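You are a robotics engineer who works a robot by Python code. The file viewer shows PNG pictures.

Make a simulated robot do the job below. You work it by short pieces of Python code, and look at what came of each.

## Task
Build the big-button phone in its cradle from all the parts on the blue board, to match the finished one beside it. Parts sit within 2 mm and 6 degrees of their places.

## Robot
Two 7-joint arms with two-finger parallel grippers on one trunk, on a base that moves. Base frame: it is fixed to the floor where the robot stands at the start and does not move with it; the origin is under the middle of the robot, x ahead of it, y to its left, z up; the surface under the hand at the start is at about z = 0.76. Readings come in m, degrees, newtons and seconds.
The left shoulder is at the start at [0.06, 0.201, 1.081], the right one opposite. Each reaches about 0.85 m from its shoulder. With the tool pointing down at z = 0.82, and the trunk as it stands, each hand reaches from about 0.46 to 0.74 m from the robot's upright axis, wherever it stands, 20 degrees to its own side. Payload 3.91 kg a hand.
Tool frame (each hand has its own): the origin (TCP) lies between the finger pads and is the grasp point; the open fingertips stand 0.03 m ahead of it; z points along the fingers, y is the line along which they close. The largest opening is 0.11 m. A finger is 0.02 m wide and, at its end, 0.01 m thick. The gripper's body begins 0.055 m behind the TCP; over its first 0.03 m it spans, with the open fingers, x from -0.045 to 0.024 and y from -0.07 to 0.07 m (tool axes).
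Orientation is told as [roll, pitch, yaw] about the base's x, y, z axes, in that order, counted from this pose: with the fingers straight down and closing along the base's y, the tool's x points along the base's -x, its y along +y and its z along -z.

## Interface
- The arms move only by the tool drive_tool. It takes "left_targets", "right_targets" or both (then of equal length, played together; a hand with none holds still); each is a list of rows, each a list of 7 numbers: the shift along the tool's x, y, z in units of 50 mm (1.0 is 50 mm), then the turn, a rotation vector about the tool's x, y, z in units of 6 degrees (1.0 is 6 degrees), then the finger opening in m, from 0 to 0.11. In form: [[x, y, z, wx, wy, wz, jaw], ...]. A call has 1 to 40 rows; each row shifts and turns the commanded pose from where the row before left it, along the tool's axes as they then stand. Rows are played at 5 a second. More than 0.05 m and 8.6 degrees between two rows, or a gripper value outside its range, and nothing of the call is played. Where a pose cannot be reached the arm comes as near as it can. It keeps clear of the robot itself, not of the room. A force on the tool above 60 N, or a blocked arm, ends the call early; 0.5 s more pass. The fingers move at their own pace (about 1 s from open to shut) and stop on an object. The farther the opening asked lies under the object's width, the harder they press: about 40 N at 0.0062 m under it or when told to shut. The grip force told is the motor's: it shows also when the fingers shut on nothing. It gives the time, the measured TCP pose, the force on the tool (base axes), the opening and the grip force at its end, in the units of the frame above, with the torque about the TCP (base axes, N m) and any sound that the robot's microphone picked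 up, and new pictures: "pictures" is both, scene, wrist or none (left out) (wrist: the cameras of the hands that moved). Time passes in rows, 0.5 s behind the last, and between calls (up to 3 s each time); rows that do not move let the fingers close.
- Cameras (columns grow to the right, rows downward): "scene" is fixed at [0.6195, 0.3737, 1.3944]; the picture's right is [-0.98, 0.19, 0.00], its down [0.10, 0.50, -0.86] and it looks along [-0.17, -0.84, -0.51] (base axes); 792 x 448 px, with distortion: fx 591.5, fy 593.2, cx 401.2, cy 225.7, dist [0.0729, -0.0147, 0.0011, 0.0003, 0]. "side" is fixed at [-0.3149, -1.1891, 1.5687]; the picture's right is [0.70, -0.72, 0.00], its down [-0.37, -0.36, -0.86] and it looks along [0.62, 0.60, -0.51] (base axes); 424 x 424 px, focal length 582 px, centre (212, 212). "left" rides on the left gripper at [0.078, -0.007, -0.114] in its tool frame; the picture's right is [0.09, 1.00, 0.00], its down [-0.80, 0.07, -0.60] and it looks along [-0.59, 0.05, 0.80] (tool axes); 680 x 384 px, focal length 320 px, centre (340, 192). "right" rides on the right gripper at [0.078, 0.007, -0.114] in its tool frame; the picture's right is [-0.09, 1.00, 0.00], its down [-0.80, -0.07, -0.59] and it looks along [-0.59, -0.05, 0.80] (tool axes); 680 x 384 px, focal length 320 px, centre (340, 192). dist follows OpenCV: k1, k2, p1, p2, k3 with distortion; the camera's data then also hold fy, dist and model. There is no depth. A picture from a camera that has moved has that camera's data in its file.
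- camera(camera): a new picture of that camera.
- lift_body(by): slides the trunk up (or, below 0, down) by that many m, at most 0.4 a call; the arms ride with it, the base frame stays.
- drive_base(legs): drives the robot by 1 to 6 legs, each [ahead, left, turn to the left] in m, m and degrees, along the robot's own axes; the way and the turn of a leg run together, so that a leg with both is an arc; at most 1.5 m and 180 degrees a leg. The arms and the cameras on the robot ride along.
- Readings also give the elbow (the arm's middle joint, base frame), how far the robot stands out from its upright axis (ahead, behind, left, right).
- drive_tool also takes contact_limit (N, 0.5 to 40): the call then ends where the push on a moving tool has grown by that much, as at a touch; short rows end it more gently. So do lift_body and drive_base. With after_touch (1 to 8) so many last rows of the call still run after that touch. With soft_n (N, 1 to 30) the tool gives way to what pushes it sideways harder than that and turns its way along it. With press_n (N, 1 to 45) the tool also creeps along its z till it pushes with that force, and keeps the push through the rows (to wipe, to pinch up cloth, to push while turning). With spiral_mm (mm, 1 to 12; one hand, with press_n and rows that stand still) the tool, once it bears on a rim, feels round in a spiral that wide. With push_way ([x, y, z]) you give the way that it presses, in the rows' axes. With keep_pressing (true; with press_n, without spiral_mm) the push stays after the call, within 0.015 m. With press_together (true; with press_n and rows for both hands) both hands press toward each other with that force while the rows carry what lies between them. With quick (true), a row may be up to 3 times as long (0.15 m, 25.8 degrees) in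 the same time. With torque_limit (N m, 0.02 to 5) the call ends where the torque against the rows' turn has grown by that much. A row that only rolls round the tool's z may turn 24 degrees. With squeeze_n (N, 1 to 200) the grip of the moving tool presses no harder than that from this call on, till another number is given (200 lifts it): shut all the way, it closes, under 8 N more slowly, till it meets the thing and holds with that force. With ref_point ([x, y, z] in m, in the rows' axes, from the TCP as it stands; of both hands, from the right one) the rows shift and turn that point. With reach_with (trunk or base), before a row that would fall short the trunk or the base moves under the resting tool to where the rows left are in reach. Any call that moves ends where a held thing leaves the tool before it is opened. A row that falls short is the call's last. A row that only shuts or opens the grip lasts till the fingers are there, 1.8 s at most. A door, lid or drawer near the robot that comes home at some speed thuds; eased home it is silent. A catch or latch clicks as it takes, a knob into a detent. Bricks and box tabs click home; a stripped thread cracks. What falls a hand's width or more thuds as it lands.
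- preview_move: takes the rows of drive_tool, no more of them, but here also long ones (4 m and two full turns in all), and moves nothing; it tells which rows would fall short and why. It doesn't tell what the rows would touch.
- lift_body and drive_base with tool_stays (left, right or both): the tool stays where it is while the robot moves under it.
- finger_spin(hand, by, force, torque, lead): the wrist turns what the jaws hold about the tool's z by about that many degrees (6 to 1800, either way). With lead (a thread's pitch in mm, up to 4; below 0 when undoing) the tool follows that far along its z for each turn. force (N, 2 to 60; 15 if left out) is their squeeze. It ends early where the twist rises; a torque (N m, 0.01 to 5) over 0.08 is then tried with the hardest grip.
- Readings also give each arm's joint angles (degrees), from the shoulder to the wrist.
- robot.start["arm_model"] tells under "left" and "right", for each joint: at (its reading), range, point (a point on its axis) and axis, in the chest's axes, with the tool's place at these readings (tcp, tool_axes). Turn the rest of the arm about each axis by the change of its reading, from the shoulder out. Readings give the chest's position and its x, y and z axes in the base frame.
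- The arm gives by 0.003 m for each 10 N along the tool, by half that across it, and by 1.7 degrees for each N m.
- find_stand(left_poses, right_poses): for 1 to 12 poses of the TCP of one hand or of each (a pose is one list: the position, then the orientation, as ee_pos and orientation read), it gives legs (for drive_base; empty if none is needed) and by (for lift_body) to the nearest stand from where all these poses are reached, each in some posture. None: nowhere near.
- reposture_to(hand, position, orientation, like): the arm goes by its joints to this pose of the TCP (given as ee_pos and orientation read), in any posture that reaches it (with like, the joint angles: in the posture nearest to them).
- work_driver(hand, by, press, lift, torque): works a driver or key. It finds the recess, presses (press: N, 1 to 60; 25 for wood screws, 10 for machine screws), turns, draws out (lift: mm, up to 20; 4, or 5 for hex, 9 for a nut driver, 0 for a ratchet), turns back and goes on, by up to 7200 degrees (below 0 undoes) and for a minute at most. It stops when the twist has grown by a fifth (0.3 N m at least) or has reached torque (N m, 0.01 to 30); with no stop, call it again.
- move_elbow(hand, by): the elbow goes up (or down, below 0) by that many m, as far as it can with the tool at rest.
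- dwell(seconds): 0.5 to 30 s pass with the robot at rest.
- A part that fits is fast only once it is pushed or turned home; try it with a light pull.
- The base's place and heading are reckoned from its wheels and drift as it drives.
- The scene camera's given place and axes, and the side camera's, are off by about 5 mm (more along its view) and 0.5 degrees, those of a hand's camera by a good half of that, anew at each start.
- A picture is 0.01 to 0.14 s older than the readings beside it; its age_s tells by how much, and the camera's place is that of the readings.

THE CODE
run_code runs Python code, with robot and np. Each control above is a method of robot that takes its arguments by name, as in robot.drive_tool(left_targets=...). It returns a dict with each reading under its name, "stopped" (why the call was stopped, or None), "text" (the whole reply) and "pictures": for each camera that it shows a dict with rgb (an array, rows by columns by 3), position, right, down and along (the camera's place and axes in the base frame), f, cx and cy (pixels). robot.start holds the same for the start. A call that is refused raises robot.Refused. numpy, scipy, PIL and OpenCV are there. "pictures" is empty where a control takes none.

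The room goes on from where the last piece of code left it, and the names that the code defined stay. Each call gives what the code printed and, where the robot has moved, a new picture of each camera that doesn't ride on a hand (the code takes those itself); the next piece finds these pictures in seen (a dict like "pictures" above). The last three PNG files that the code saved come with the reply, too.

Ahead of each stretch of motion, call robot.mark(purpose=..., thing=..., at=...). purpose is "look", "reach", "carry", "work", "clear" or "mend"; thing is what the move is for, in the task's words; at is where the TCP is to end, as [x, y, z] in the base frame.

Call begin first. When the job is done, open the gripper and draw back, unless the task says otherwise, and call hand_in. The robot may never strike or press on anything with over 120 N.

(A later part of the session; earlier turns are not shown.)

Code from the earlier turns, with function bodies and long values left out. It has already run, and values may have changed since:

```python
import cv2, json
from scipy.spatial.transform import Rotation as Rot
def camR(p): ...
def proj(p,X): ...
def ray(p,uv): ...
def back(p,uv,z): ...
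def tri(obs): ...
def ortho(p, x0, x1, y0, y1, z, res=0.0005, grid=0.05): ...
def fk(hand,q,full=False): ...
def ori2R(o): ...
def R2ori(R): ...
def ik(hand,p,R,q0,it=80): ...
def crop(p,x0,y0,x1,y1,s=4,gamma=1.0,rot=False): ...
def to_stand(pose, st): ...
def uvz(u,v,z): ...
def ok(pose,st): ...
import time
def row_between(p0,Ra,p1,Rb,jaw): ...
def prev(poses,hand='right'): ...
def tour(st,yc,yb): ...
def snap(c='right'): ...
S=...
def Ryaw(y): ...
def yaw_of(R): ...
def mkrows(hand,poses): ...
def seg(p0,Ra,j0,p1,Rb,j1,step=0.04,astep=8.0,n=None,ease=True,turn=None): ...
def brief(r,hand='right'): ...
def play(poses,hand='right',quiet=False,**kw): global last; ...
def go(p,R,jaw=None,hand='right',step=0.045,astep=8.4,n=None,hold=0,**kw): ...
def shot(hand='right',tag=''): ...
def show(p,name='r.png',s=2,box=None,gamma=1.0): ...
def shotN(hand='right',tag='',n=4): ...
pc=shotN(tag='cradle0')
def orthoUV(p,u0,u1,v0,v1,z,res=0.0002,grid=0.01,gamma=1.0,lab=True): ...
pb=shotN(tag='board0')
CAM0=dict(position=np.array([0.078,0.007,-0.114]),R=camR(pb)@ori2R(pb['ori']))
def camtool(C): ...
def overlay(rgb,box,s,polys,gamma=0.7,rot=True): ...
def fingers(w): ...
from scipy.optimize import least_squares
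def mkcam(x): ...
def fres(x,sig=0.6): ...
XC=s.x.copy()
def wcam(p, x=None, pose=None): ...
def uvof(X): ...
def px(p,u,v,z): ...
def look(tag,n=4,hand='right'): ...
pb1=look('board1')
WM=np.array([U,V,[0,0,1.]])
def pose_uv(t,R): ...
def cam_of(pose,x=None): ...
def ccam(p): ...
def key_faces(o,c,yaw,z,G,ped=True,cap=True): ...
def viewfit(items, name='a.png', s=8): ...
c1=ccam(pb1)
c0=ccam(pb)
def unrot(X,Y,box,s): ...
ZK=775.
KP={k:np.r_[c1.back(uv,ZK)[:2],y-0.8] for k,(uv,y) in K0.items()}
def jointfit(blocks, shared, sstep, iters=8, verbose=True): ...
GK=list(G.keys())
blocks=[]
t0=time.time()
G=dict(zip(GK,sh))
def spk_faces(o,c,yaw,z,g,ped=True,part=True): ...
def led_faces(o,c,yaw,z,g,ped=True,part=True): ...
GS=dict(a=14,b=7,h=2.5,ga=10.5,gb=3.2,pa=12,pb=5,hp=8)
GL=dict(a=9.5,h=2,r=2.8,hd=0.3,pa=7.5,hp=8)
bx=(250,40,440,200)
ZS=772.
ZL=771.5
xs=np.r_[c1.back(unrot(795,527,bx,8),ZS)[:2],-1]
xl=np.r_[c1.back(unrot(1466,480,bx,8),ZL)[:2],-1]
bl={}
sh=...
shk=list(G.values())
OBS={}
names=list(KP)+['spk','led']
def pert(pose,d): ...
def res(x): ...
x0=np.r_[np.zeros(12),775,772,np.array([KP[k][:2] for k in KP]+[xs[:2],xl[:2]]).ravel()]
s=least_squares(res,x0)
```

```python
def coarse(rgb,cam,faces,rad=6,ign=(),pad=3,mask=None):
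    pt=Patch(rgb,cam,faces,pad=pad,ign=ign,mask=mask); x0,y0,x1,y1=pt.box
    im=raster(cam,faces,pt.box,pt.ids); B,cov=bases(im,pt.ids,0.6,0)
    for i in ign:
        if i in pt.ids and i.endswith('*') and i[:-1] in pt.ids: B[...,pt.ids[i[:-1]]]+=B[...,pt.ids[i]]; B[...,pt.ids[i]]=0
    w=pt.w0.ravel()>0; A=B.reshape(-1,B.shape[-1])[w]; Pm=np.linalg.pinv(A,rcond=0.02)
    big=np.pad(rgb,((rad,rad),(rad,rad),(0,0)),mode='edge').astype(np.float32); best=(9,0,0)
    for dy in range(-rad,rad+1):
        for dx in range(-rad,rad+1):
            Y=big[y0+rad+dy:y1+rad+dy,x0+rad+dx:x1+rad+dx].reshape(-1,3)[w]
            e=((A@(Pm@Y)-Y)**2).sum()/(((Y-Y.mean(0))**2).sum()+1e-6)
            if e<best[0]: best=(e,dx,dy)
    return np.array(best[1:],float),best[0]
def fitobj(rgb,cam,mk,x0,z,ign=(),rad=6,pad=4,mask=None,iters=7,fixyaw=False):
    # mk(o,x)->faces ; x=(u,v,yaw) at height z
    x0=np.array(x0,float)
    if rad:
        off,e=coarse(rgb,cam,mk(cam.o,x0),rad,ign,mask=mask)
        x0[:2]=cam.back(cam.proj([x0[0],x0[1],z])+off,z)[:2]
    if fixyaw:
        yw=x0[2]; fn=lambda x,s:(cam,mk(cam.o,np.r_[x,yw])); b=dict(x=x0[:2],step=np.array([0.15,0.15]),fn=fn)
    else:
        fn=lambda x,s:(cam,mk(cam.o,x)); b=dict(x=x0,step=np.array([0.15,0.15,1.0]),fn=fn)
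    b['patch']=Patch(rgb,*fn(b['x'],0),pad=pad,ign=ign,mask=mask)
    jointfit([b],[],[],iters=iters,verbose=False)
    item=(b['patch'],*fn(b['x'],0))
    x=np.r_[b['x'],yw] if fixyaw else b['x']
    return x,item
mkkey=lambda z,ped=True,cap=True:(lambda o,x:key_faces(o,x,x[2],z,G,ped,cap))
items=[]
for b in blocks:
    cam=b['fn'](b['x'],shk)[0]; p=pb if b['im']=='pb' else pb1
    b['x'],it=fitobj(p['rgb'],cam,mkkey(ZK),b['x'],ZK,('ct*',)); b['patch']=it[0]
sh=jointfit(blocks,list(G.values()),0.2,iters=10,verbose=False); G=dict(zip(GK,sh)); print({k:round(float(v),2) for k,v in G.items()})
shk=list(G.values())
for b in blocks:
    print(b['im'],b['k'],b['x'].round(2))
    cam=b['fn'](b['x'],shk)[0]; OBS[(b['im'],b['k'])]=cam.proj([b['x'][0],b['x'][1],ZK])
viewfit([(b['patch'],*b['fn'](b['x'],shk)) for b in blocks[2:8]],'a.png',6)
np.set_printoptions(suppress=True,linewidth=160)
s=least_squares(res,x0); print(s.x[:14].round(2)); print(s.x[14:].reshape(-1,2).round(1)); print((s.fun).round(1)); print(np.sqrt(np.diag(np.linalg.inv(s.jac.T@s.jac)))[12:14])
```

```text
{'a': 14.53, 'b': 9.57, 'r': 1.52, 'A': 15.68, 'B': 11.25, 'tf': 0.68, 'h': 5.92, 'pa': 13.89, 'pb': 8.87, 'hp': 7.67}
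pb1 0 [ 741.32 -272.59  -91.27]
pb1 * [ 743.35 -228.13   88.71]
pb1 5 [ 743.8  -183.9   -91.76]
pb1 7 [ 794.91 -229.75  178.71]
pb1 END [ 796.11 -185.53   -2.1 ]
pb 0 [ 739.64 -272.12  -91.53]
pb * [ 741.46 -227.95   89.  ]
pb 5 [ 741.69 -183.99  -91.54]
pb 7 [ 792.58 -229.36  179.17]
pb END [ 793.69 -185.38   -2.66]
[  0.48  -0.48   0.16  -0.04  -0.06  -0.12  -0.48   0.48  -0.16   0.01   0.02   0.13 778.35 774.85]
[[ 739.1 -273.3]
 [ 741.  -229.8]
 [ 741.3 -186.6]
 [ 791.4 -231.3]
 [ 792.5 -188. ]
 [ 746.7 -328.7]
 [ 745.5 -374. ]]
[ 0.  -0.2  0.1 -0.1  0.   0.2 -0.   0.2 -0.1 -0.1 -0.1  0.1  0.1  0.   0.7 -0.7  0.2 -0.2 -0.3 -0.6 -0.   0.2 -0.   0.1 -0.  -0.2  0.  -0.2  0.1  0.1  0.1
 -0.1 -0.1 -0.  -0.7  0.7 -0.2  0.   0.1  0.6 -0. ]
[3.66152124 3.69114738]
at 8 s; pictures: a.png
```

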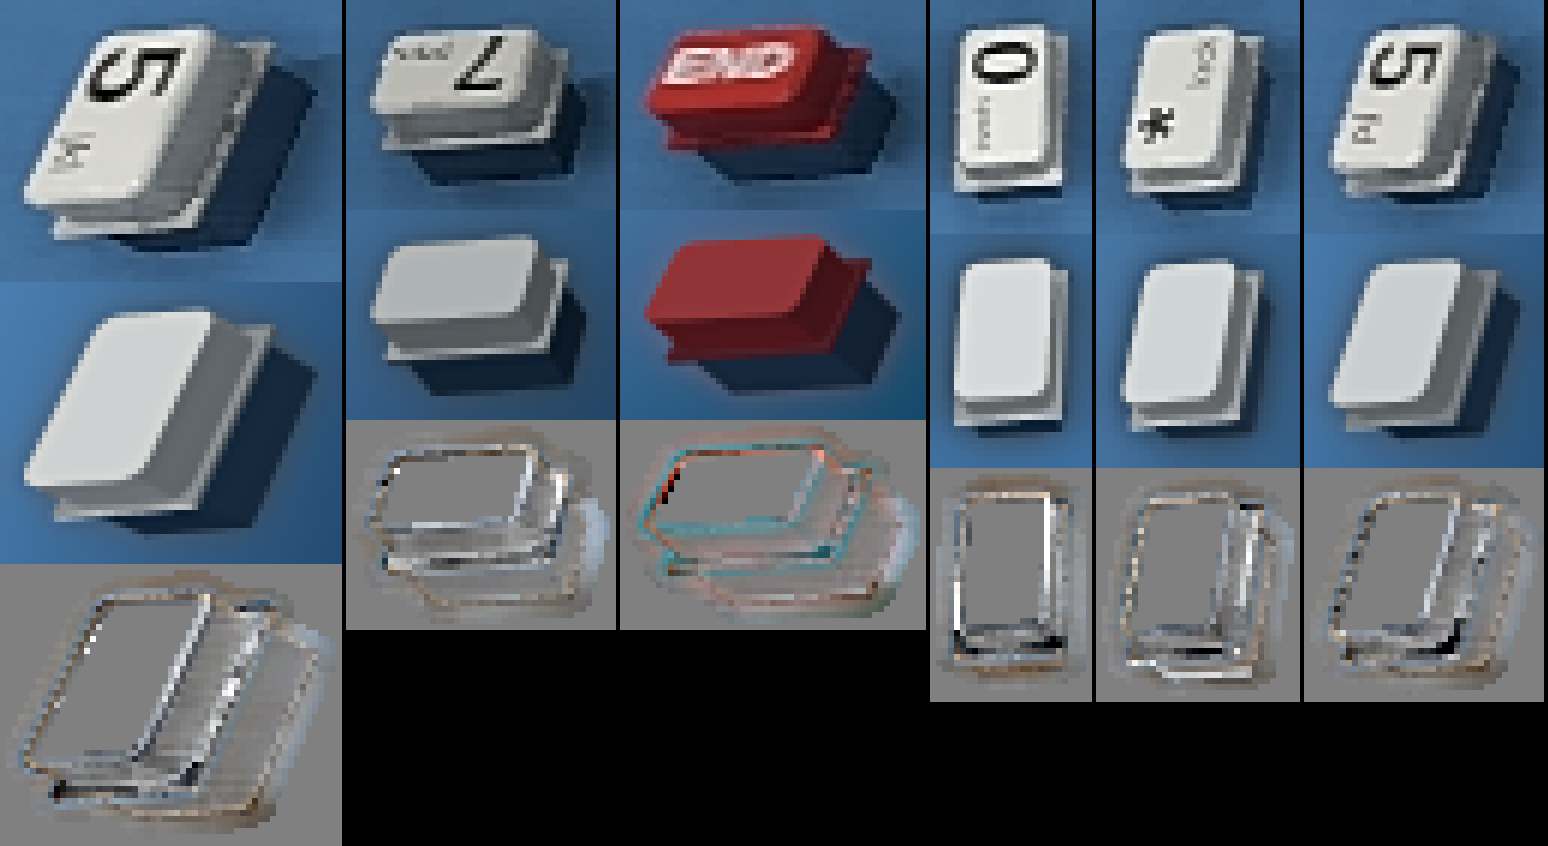

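```python
def P3(u,v,z): return np.array(uvz(u/1000,v/1000,z/1000))
def cur_uv(): return WM@S['right']['p']*1000
def mark(purpose,thing,p): robot.mark(purpose=purpose,thing=thing,at=[round(float(x),4) for x in p])
Ry=Ryaw(-21.3)
mark('reach','earpiece on the blue board',P3(742,-329,794))
s_=S['right']
poses=seg(s_['p'],s_['R'],0.026,P3(742,-329,800),Ry,0.024,n=5)
r=play(poses)
pb2=look('board2')
poses=[(P3(742,-329,800-0.8*i),Ry,0.024) for i in range(1,16)]
r=play(poses,contact_limit=2.5)
print(r['text'])
pb3=look('board3')
show(pb3,'r2.png',8,(250,60,440,220))
```

```text
t 9.8 pos [ 0.5836 -0.5632  0.8016] err mm [-1.1 -0.3  1.6] ori [0.3, -0.1, -21.1] F [0.4, -0.7, -0.5] w 0.0237 g 0.1 | stop: None ["right joints allow a turn about the tool's z of: [210.0, -170.0]"]
t 12.4 pos [ 0.5839 -0.563   0.7949] err mm [-0.8 -0.1  6.9] ori [0.2, -0.1, -21.1] F [-0.2, -0.7, 1.5] w 0.0239 g 0.4 | stop: stopped in row 11 (right hand): the force on the tool changed by as much as was asked; the commanded pose now lies on the row's line, as far along as the tool got ["right joints allow a turn about the tool's z of: [210.0, -170.0]", "stopped in row 11 (right hand): the force on the tool changed by as much as was asked; the commanded pose now lies on the row's line, as far along as the tool got"]
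clock: 12.4
left_ee_pos: [0.44, -0.0001, 1.0437]
left_orientation: [0.1, 0.2, 10.1]
left_contact_force: [-0.4, -0.6, -0.7]
left_torque: [0.0, 0.02, 0.01]
left_width: 0.11
left_grip_force: 0.1
left_joint angles: [-45.7, 37.6, 0.1, 93.4, -15.4, 64.5, 54.4]
left_elbow: [0.238, 0.1986, 1.3826]
right_ee_pos: [0.5839, -0.563, 0.7949]
right_orientation: [0.2, -0.1, -21.1]
right_contact_force: [-0.2, -0.7, 1.5]
right_torque: [-0.06, 0.02, -0.02]
right_width: 0.0239
right_grip_force: 0.4
right_joint angles: [46.8, 56.1, -12.0, 55.2, -2.4, 53.2, -19.8]
right_elbow: [0.3908, -0.3952, 1.1867]
right joints allow a turn about the tool's z of: [210.0, -170.0]
trunk travel left (down, up): [-0.525, 0.065]
robot x, y, heading: [0.0623, 0.0074, 10.1]
stands out: [0.466, 0.287, 0.297, 0.714]
chest position: [0.065, 0.0066, 1.0807]
chest axes: [[0.9847, 0.1745, -0.0017], [-0.1745, 0.9847, 0.0018], [0.002, -0.0014, 1.0]]
stopped in row 11 (right hand): the force on the tool changed by as much as was asked; the commanded pose now lies on the row's line, as far along as the tool got
at 12 s; pictures: scene, side, r2.png
```

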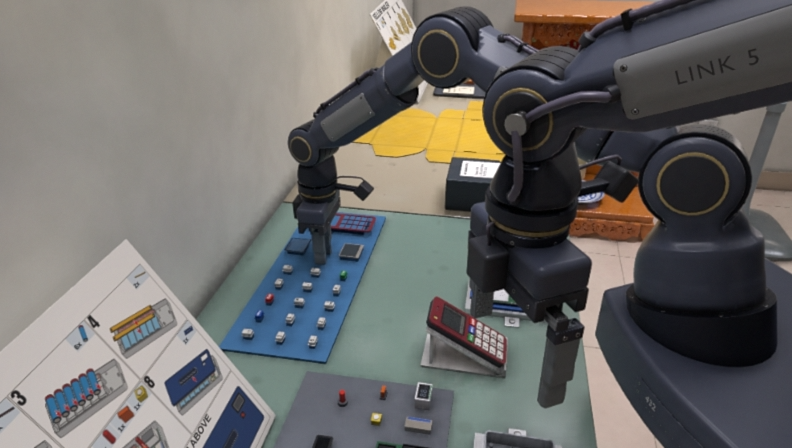

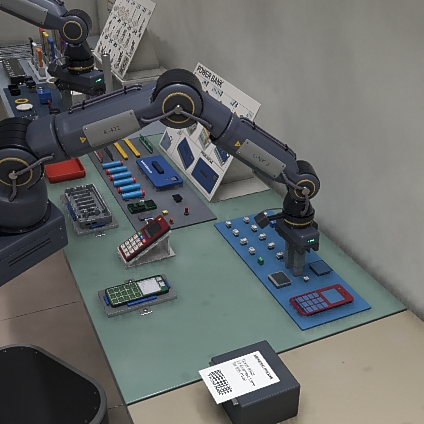

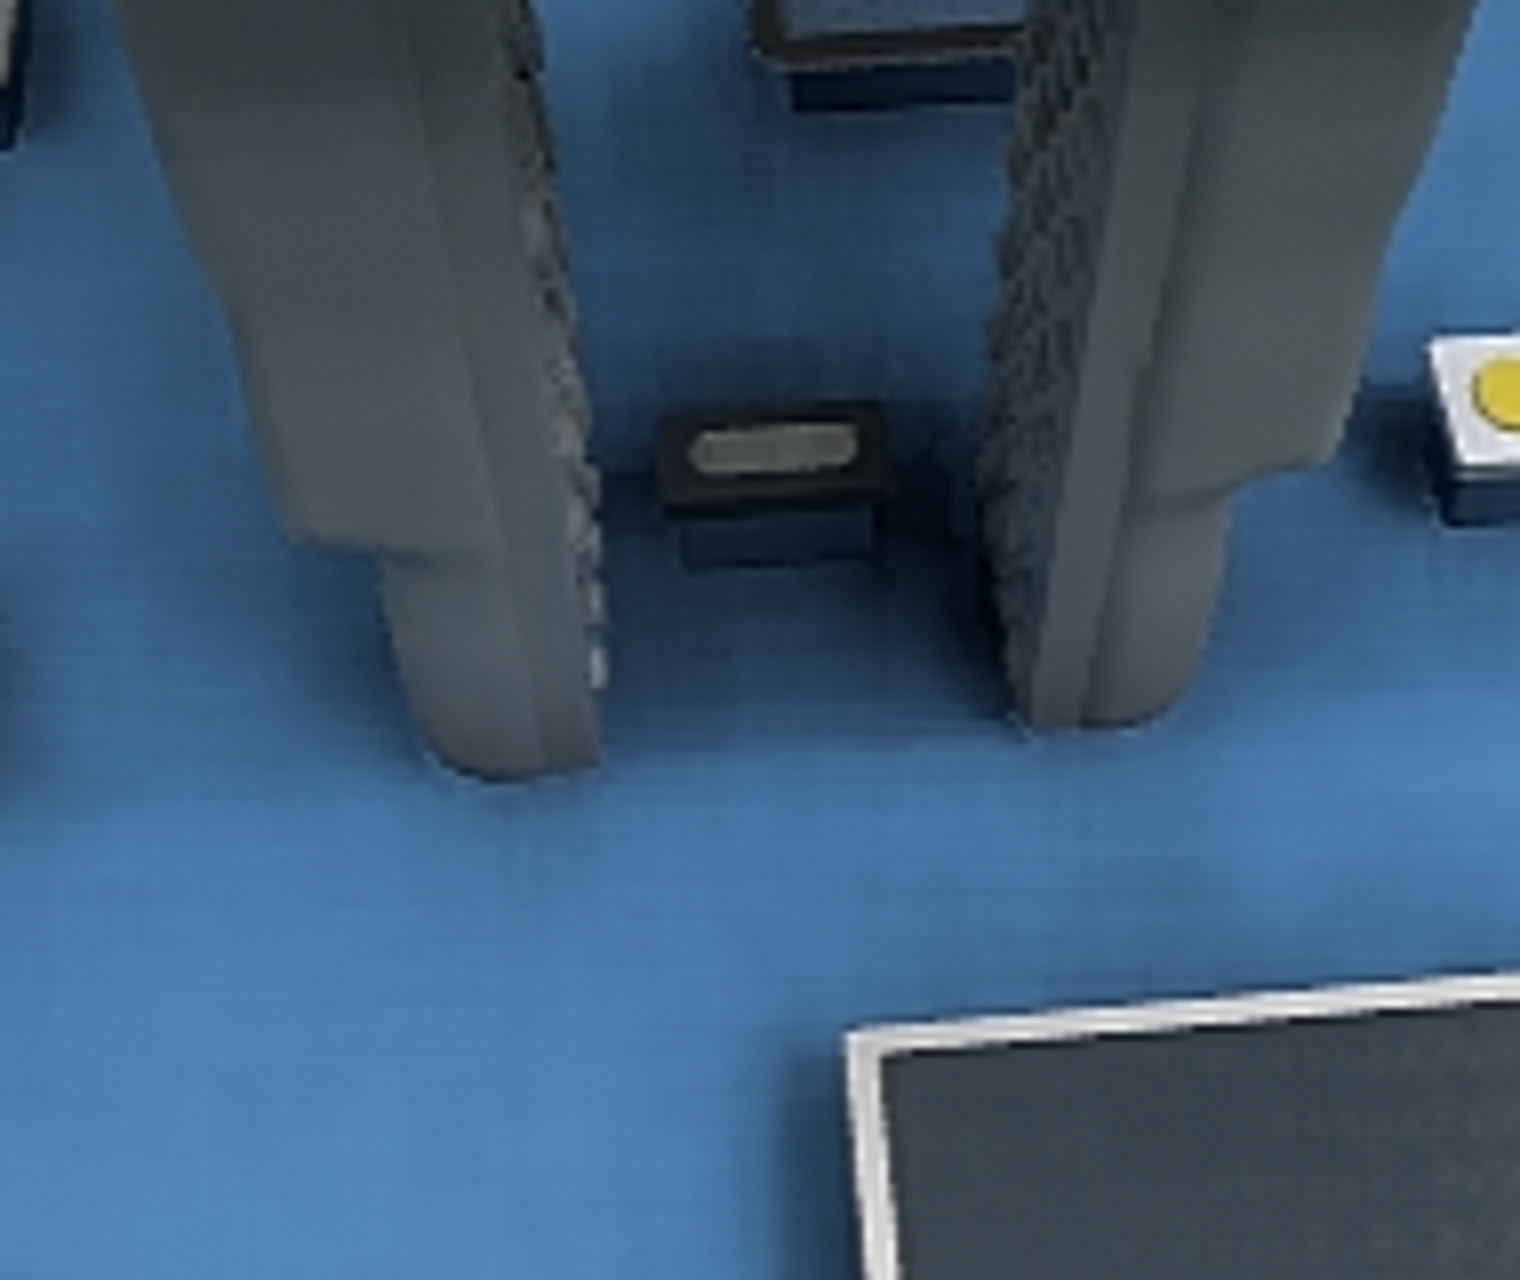

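```python
S['right'].update(p=P3(742,-329,794.0),R=Ry); pb3['cmd']=(S['right']['p'].copy(),Ry)
def toolcam(x=None): return cam_of((np.zeros(3),np.eye(3)),x)
def handmask(w,grow=2):
    tc=toolcam(); m=np.zeros((384,680),np.uint8); w=w*1000
    for s in (1,-1):
        for (z0,z1,t) in ((10,30,11),(-50,16,16.5)):
            X=np.array([[x,s*y,z] for x in (-10,10) for y in (w/2+0.3,w/2+t) for z in (z0,z1)],float)
            cv2.fillConvexPoly(m,cv2.convexHull(np.round(tc.proj(X)).astype(np.int32)),1)
    cv2.fillPoly(m,[np.array([[565,213],[115,242],[60,300],[0,384],[680,384],[620,270]],np.int32)],1)
    if grow: m=cv2.dilate(m,np.ones((2*grow+1,2*grow+1),np.uint8))
    return (1-m).astype(np.float32)
ZB=764.
sc=(115+818-778)/(115+818-775)
for k in G: G[k]*=sc
for g in (GS,GL):
    for k in g: g[k]*=sc
GS['hp']=GL['hp']=8; GS['pb']=4.5
xb=s.x[14:].reshape(-1,2)
LM={}
for i,k in enumerate(KP): LM[k]=dict(kind='key',x=np.r_[xb[i],KP[k][2]-0.6],z=778.)
LM['spk']=dict(kind='spk',x=np.r_[xb[5],-1.5],z=774.3); LM['led']=dict(kind='led',x=np.r_[xb[6],-1.],z=773.9)
SH={'key':(key_faces,G,('ct*',)),'spk':(spk_faces,GS,()),'led':(led_faces,GL,())}
def mk_of(L,g=None):
    fac,g0,ign=SH[L['kind']]
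    return (lambda o,x:fac(o,x,x[2],L['z'],g or g0)),ign
def visible(cam,faces,mask,frac=0.97):
    uv=np.vstack([cam.proj(P) for i,P in faces])
    if uv[:,0].min()<2 or uv[:,0].max()>678 or uv[:,1].min()<2: return False
    m=np.zeros((384,680),np.uint8); cv2.fillConvexPoly(m,cv2.convexHull(np.round(uv).astype(np.int32)),1)
    return m.sum()>0 and mask[m>0].mean()>=frac
BL=[]
for nm,p in (('pb',pb),('pb1',pb1),('pb2',pb2),('pb3',pb3)):
    cam=ccam(p); mask=handmask(p['w'])
    for k,L in LM.items():
        mk,ign=mk_of(L)
        if not visible(cam,mk(cam.o,L['x']),mask): continue
        x,it=fitobj(p['rgb'],cam,mk,L['x'],L['z'],ign,rad=4,mask=mask,iters=4)
        BL.append(dict(im=nm,p=p,k=k,x=x,step=np.array([0.15,0.15,1.0]),patch=it[0],cam=cam))
for kind,(fac,g,ign) in SH.items():
    B=[b for b in BL if LM[b['k']]['kind']==kind]; keys=list(g)
    for b in B: b['fn']=lambda x,s,b=b,fac=fac,keys=keys:(b['cam'],fac(b['cam'].o,x,x[2],LM[b['k']]['z'],dict(zip(keys,s))))
    sh=jointfit(B,list(g.values()),0.2,iters=12,verbose=False); g.update(zip(keys,sh)); print(kind,{k:round(float(v),2) for k,v in g.items()})
for b in BL: print(b['im'],b['k'],b['x'].round(2))
viewfit([(b['patch'],*b['fn'](b['x'],list(SH[LM[b['k']]['kind']][1].values()))) for b in BL if b['im']=='pb3'],'a.png',6)
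```

```text
key {'a': 14.23, 'b': 9.37, 'r': 1.51, 'A': 15.39, 'B': 11.02, 'tf': 0.6, 'h': 5.66, 'pa': 13.59, 'pb': 8.72, 'hp': 7.6}
spk {'a': 13.76, 'b': 6.32, 'h': 2.19, 'ga': 10.05, 'gb': 2.99, 'pa': 11.56, 'pb': 4.42, 'hp': 8.32}
led {'a': 8.97, 'h': 1.87, 'r': 2.67, 'hd': 0.34, 'pa': 6.77, 'hp': 8.03}
pb 0 [ 738.52 -272.66  -91.32]
pb * [ 740.31 -229.16   88.92]
pb 5 [ 740.58 -185.84  -91.36]
pb 7 [ 790.72 -230.57  178.97]
pb END [ 791.73 -187.29   -1.87]
pb spk [ 746.26 -328.14   -1.25]
pb led [ 745.26 -373.65   -0.54]
pb1 0 [ 739.94 -273.57  -91.22]
pb1 * [ 741.94 -229.98   88.73]
pb1 5 [ 742.37 -186.6   -91.92]
pb1 7 [ 792.48 -231.56  178.55]
pb1 END [ 793.64 -188.26   -2.15]
pb1 spk [ 747.53 -329.19   -1.76]
pb1 led [ 746.32 -374.8    -0.75]
pb2 0 [ 738.93 -272.08  -91.52]
pb2 * [ 740.87 -228.82   88.19]
pb2 5 [ 741.26 -185.74  -91.78]
pb2 END [ 792.01 -187.59   -2.07]
pb2 spk [ 746.56 -327.5    -1.97]
pb2 led [ 745.39 -372.94   -1.39]
pb3 0 [ 739.67 -272.87  -91.42]
pb3 * [ 741.68 -229.67   88.48]
pb3 END [ 792.84 -188.41   -2.29]
pb3 spk [ 747.17 -328.13   -1.66]
pb3 led [ 746.01 -373.36   -0.94]
at 12 s; pictures: a.png
```

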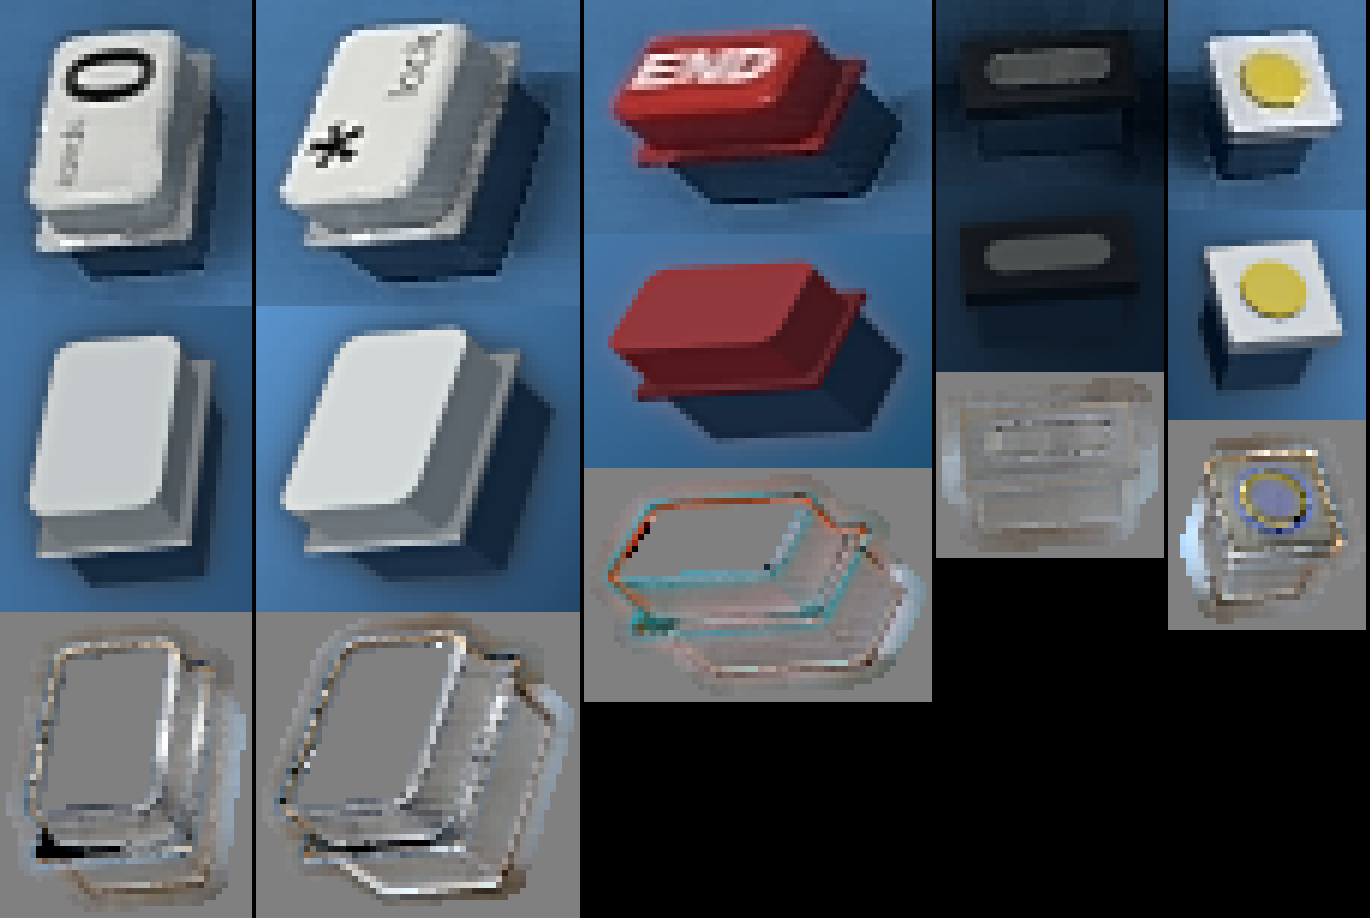

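```python
for b in BL:
    b['p'].setdefault('obs',{})[b['k']]=b['cam'].proj([b['x'][0],b['x'][1],LM[b['k']]['z']])
ims=[pb,pb1,pb2,pb3]; names=list(LM)
def rdpose(p): return pose_uv(p['tcp'],ori2R(p['ori']))
def campose(p):
    R=camR(p).T@CAM0['R']; return pose_uv(np.array(p['position'])-R@np.array([0.078,0.007,-0.115]),R)
def dpose(a,b): return np.r_[a[0]-b[0],np.degrees(Rot.from_matrix(a[1]@b[1].T).as_rotvec())]
def res(x):
    xc=x[:8]; D=x[8:8+6*len(ims)].reshape(-1,6); zb,dk,ds,dl=x[8+6*len(ims):12+6*len(ims)]; pts=x[12+6*len(ims):].reshape(-1,2)
    out=list(fres(xc,0.4))+list(xc[:3]/3)+list(xc[3:6]/0.3)+[xc[6]/0.5,xc[7]/0.5]
    for p,d in zip(ims,D):
        cam=cam_of(pert(pose_uv(*p['cmd']),d),xc)
        for k,uv in p['obs'].items():
            z=zb+{'key':dk,'spk':ds,'led':dl}[LM[k]['kind']]
            out+=list((cam.proj([*pts[names.index(k)],z])-uv)/0.06)
        out+=list(d[:3]/0.7)+list(d[3:]/0.2)
    out+=[(dk-13.6)/0.3,(ds-10.3)/0.4,(dl-9.9)/0.3,(794+D[3,2]-30-zb)/0.1]
    return np.array(out)
x0=np.r_[XC,np.zeros(6*len(ims)),764,13.6,10.3,9.9,np.array([LM[k]['x'][:2] for k in names]).ravel()]
s=least_squares(res,x0); sd=np.sqrt(np.diag(np.linalg.inv(s.jac.T@s.jac)))
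print('xc',s.x[:8].round(2),sd[:8].round(2)); D=s.x[8:32].reshape(-1,6)
for p,d in zip(ims,D):
    c=pose_uv(*p['cmd']); print(p['tag'],'vis',d.round(2),'read',dpose(rdpose(p),c).round(2),'cam',dpose(campose(p),c).round(2))
print(s.x[32:36].round(2),sd[32:36].round(2)); print(dict(zip(names,s.x[36:].reshape(-1,2).round(2).tolist()))); print(2*s.cost,len(s.fun)-len(x0))
```

```text
xc [-2.5  -1.3   2.94 -0.19 -0.22  0.1  -0.53  0.6 ] [0.59 0.6  0.55 0.18 0.21 0.11 0.07 0.15]
board0 vis [ 0.58 -0.12 -0.23 -0.03 -0.   -0.19] read [-0.5  -0.42  1.8   0.    0.1  -0.2 ] cam [-1.52 -1.14  0.66  0.    0.1  -0.2 ]
board1 vis [-0.31  0.95 -0.5  -0.01  0.09  0.06] read [-0.42 -0.07  0.3   0.2   0.1   0.1 ] cam [-2.01 -0.3  -0.26  0.08  0.26  0.03]
board2 vis [ 0.31 -0.77  0.12  0.09 -0.12  0.06] read [-0.97 -0.63  1.6   0.3  -0.11  0.2 ] cam [-0.81 -1.1   0.01  0.17 -0.1   0.09]
board3 vis [-0.58 -0.06  0.6  -0.03 -0.06  0.08] read [-0.76 -0.34  0.9   0.2  -0.1   0.2 ] cam [-0.72 -1.79 -0.73 -0.   -0.05  0.02]
[764.6   13.69  10.17   9.85] [0.39 0.25 0.25 0.25]
{'0': [739.18, -272.81], '*': [741.13, -229.4], '5': [741.53, -186.12], '7': [791.54, -230.86], 'END': [792.68, -187.64], 'spk': [746.7, -328.22], 'led': [745.52, -373.52]}
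23.559511734117816 58
at 12 s; pictures: none, as the robot has not moved
```

```python
XC=s.x[:8].copy(); ZB=s.x[32]
for i,k in enumerate(names):
    LM[k]['x'][:2]=s.x[36:].reshape(-1,2)[i]; LM[k]['z']=ZB+{'key':s.x[33],'spk':s.x[34],'led':s.x[35]}[LM[k]['kind']]
    LM[k]['x'][2]=np.mean([b['x'][2] for b in BL if b['k']==k])
for p,d in zip(ims,D): p['pose']=pert(pose_uv(*p['cmd']),d)
def pnp(p,pts,uvs,sig=0.07,prior=None,sp=1.0,sr=0.12):
    c=prior or pose_uv(*p['cmd'])
    f=lambda d:np.r_[((cam_of(pert(c,d)).proj(pts)-uvs)/sig).ravel(),d[:3]/sp,d[3:]/sr]
    s=least_squares(f,np.zeros(6),loss='soft_l1',f_scale=2.0)
    return pert(c,s.x),(cam_of(pert(c,s.x)).proj(pts)-uvs)
def locate_board(p,skip=(),verbose=True,maxd=130):
    cam=ccam(p); mask=handmask(p['w']); p['obs']={}; p['yaws']={}; items=[]; c=pose_uv(*p['cmd'])
    for k,L in LM.items():
        if k in skip or np.linalg.norm(L['x'][:2]-c[0][:2])>maxd: continue
        mk,ign=mk_of(L)
        if not visible(cam,mk(cam.o,L['x']),mask): continue
        x,it=fitobj(p['rgb'],cam,mk,L['x'],L['z'],ign,rad=4,mask=mask,iters=5)
        p['obs'][k]=cam.proj([x[0],x[1],L['z']]); p['yaws'][k]=x[2]; items.append(it)
    ks=list(p['obs']); pts=np.array([[*LM[k]['x'][:2],LM[k]['z']] for k in ks])
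    p['pose'],e=pnp(p,pts,np.array([p['obs'][k] for k in ks])); p['items']=items
    if verbose: print(p['tag'],'true',p['pose'][0].round(2),'dev',dpose(p['pose'],c).round(2),'res',{k:round(float(np.hypot(*v)),2) for k,v in zip(ks,e)})
    return p['pose']
tgt=np.array([741.4,LM['spk']['x'][1],LM['spk']['z']-1.3+30]); print(tgt)
e=pb3['pose'][0]-cur_uv()
mark('reach','earpiece on the blue board',P3(*tgt))
r=go(P3(*(tgt-e*[1,1,0])),Ry,0.019,n=3,hold=1)
p=look('spk_grip'); locate_board(p); show(p,'r2.png',8,(250,60,440,220))
```

```text
[ 741.4        -328.22214334  803.47345074]
t 13.2 pos [ 0.5829 -0.5613  0.8056] err mm [-2.1  0.8  2.1] ori [0.2, -0.1, -21.1] F [0.4, -0.3, -0.3] w 0.0189 g 0.0 | stop: None ["right joints allow a turn about the tool's z of: [210.0, -170.0]"]
spk_grip true [ 741.17 -328.08  804.43] dev [-0.81  0.08  0.95 -0.03 -0.    0.09] res {'0': 0.01, '*': 0.01, 'spk': 0.01, 'led': 0.0}
at 13 s; pictures: scene, side, r2.png
```

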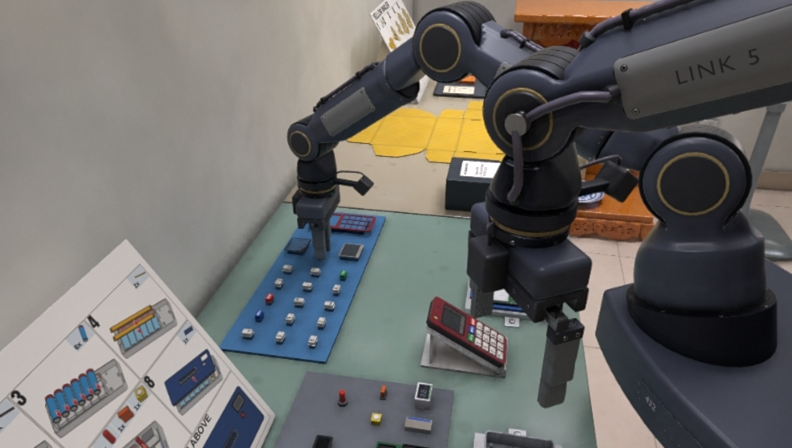

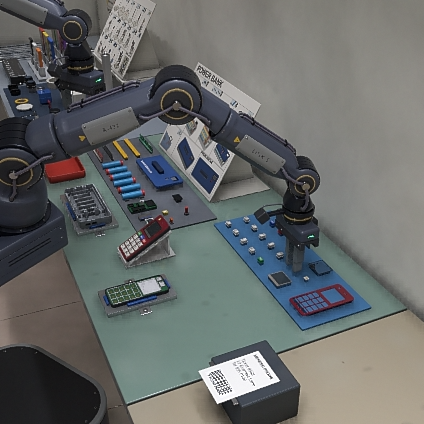

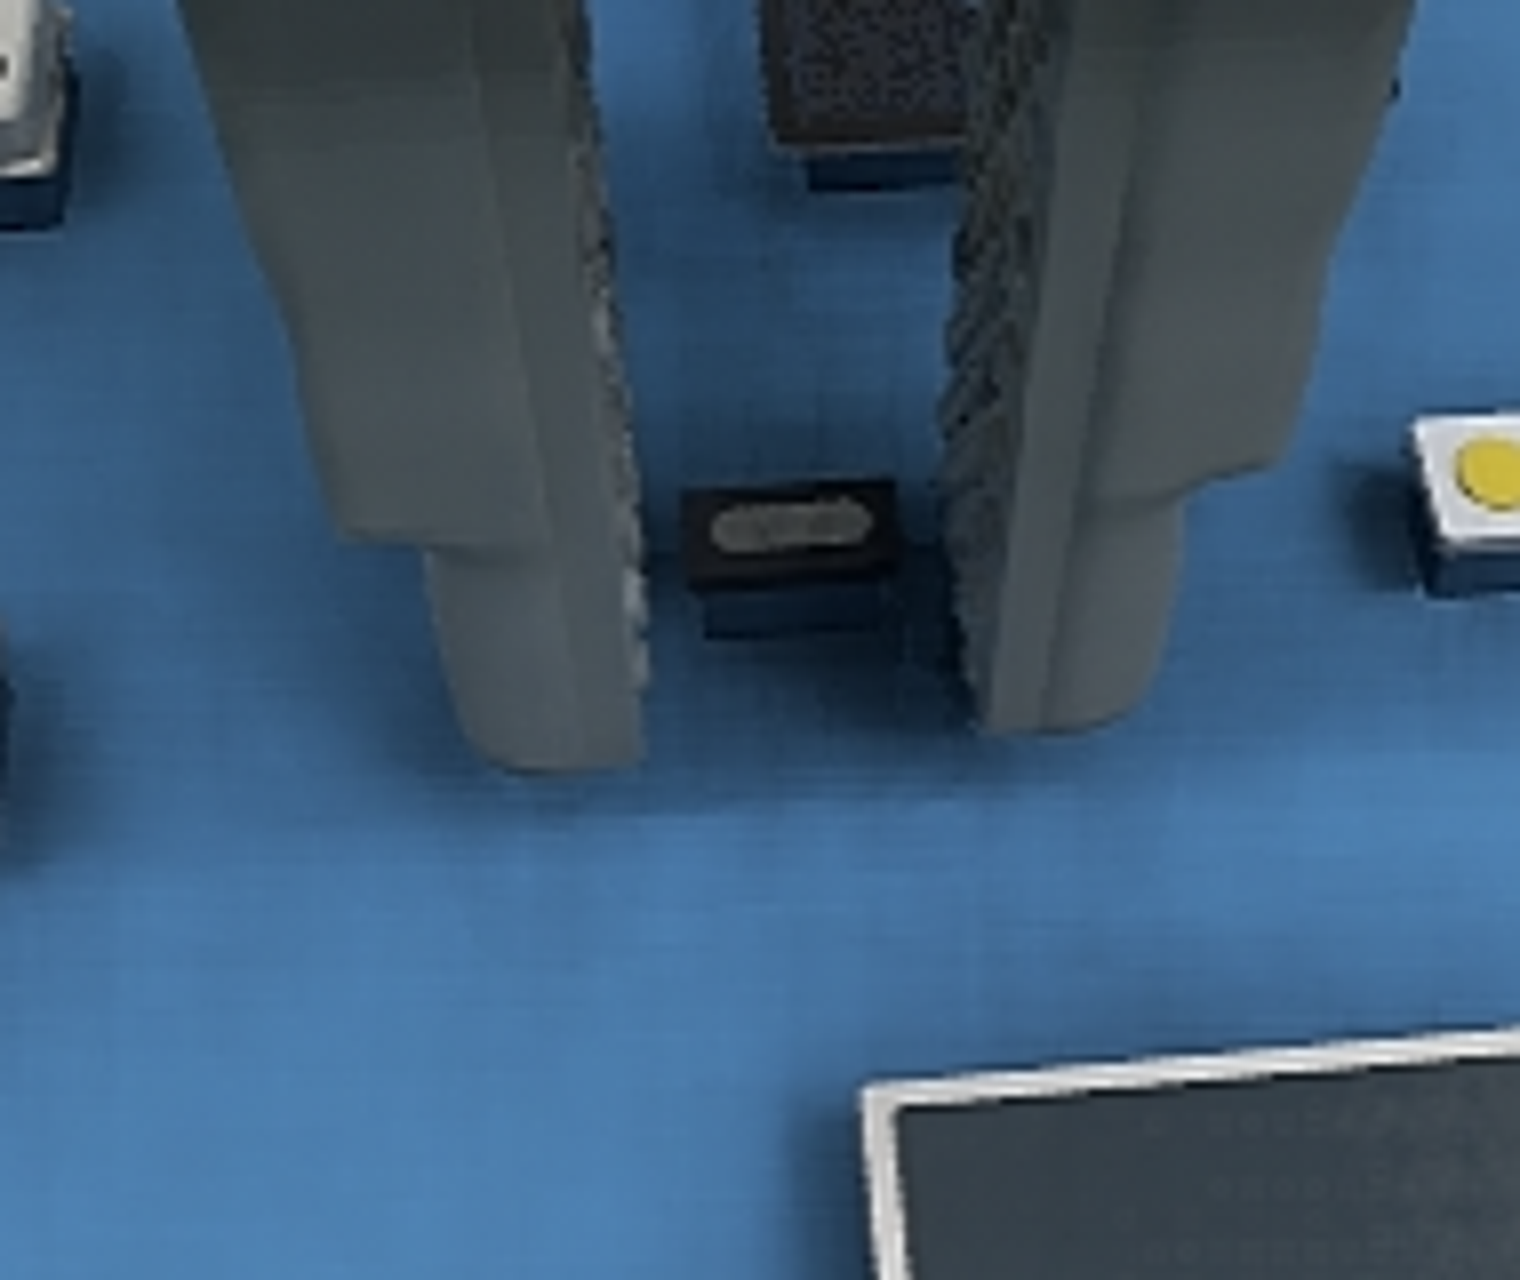

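```python
c=cur_uv()+[0,-0.1,-1.0]
poses=[(P3(*c),Ry,0.019),(P3(*c),Ry,0.019),(P3(*c),Ry,0.0),(P3(*c),Ry,0.0)]
r=play(poses,squeeze_n=6)
p=look('spk_held'); locate_board(p,skip=('spk',)); show(p,'r2.png',8,(250,60,440,220))
```

```text
t 15.0 pos [ 0.5839 -0.5616  0.8043] err mm [-1.1  0.6  1.8] ori [-0.3, 0.2, -21.2] F [-0.2, -0.3, 0.4] w 0.0134 g 6.2 | stop: None ["right joints allow a turn about the tool's z of: [210.0, -170.0]"]
spk_held true [ 741.63 -328.28  803.07] dev [-0.34 -0.02  0.6  -0.38  0.    0.09] res {'0': 0.05, '*': 0.04, 'led': 0.02}
at 15 s; pictures: scene, side, r2.png
```

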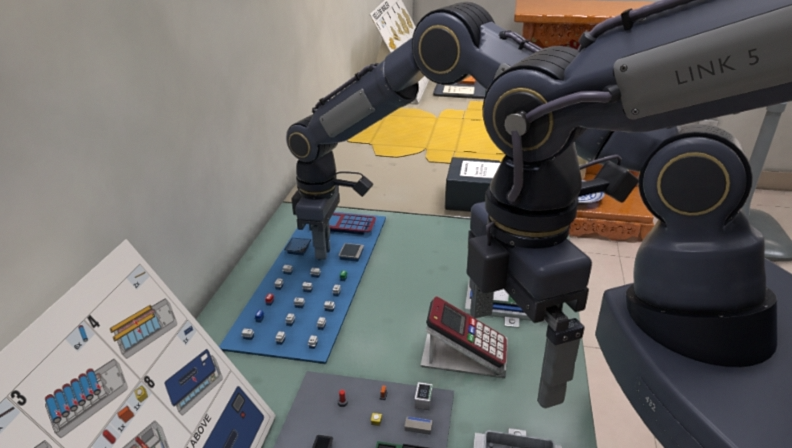

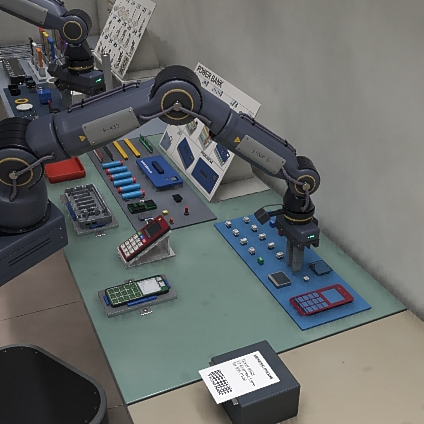

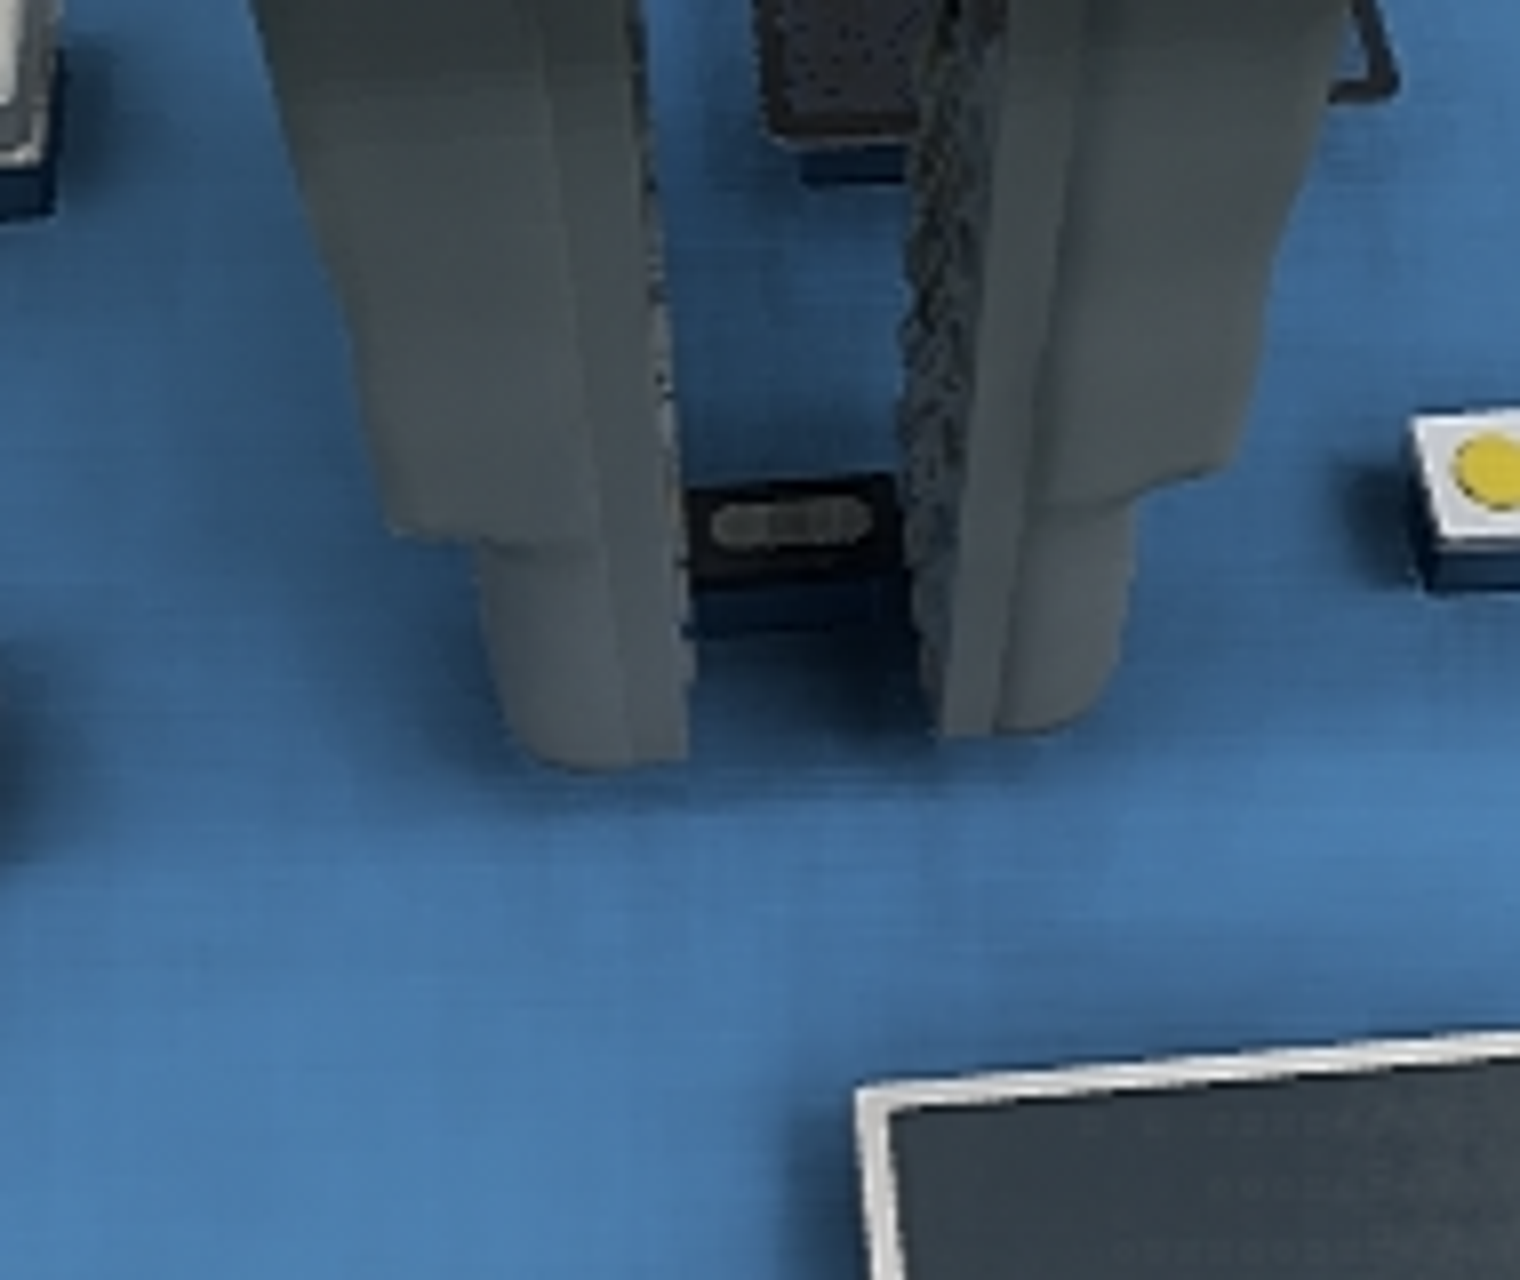

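```python
p_spk_held=p
def find_dots(p,cam,guess,z,mask=None):
    out={}
    for k,c in guess.items():
        mk=lambda o,x:flat(place(disc(2.45,10),x,0),z,'d')
        if mask is not None and not visible(cam,mk(cam.o,c),mask,0.999): continue
        x,it=fitobj(p['rgb'],cam,mk,[c[0],c[1],0],z,rad=4,pad=3,mask=mask,iters=4,fixyaw=True)
        out[k]=cam.proj([x[0],x[1],z])
    return out
cc=ccam(pc)
guess={(i,j):cc.back(proj(pc,P3(382.3-12.42*i-0.3*j,-238.8+0.28*i-17.5*j,780)),780)[:2] for i in range(5) for j in range(3)}
pc['dots']=find_dots(pc,cc,guess,780)
Xd=np.array([cc.back(v,780)[:2] for v in pc['dots'].values()]); A=np.array([[1,i-2,j-1] for i,j in pc['dots']],float)
co=np.linalg.lstsq(A,Xd,rcond=None)[0]; print(co,np.linalg.norm(co[1:],axis=1),np.degrees(np.arctan2(-co[1,1],-co[1,0])),np.degrees(np.arctan2(co[2,0],-co[2,1])),np.abs(A@co-Xd).max())
seat=cc.back(proj(pc,P3(442.3,-261.3,780)),780); print(seat)
def arc(p1,yaw1,jaw1=None,h0=30,h1=30,step=46.,astep=20.,turn=None,jaw_at=0.5,hand='right',R1=None):
    # smooth Bezier from the commanded pose, in uv mm; yaw in base degrees
    s=S[hand]; p0=WM@s['p']*1000; p1=np.array(p1,float); y0=yaw_of(s['R']); j0=s['jaw']; jaw1=j0 if jaw1 is None else jaw1
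    if turn is None: turn=(yaw1-y0+180)%360-180
    t=np.linspace(0,1,400)[:,None]; Z=np.array([0,0,1.])
    C=[p0,p0+Z*h0,p0+Z*h0*1.3,p1+Z*h1*1.3,p1+Z*h1,p1]
    from math import comb
    B=sum(comb(5,k)*t**k*(1-t)**(5-k)*C[k] for k in range(6))
    L=np.r_[0,np.cumsum(np.linalg.norm(np.diff(B,axis=0),axis=1))]
    for n in range(3,41):
        tt=np.arange(n+1)/n; ra=min(0.5,3.0/n)
        vv=np.linspace(0,1,1001); sp=np.minimum(1,np.minimum(vv,1-vv)/ra)+0.02; ss=np.r_[0,np.cumsum(sp[1:])]; ss/=ss[-1]
        f=np.interp(tt,vv,ss); pts=np.stack([np.interp(f*L[-1],L,B[:,k]) for k in range(3)],1)
        g=np.clip((f-0.03)/0.94,0,1); ys=y0+turn*g
        if np.linalg.norm(np.diff(pts,axis=0),axis=1).max()<=step and np.abs(np.diff(ys)).max()<=8.5: break
    out=[(P3(*pts[i]),Ryaw(ys[i]),j0+(jaw1-j0)*float(np.clip((f[i]-0.1)/jaw_at,0,1))) for i in range(1,n+1)]
    out[-1]=(P3(*p1),Ryaw(y0+turn) if R1 is None else R1,jaw1)
    return out
tgt=np.array([seat[0]-5.2,seat[1],780+30+14])
mark('carry','earpiece',P3(*tgt))
poses=arc(tgt,-21.0,h0=35,h1=25); print(len(poses))
r=play(poses+[poses[-1]])
p=pc1=look('spk_pre'); show(p); show(p,'r2.png',7,(240,20,450,220))
```

```text
[[ 360.30112877 -254.82807319]
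 [ -12.25141783    0.19540582]
 [  -0.29992977  -17.11511035]] [12.25297606 17.11773817] -0.9137701386793783 -1.003963797329858 0.10768027998892649
[ 444.05868103 -260.20350217  780.        ]
11
t 17.6 pos [ 0.3225 -0.3924  0.8251] err mm [-0.9  2.2  1.1] ori [-0.3, 0.2, -21.2] F [-1.2, -0.3, 0.0] w 0.0134 g 6.6 | stop: None ["right joints allow a turn about the tool's z of: [270.0, -210.0]"]
at 18 s; pictures: scene, side, r.png, r2.png
```

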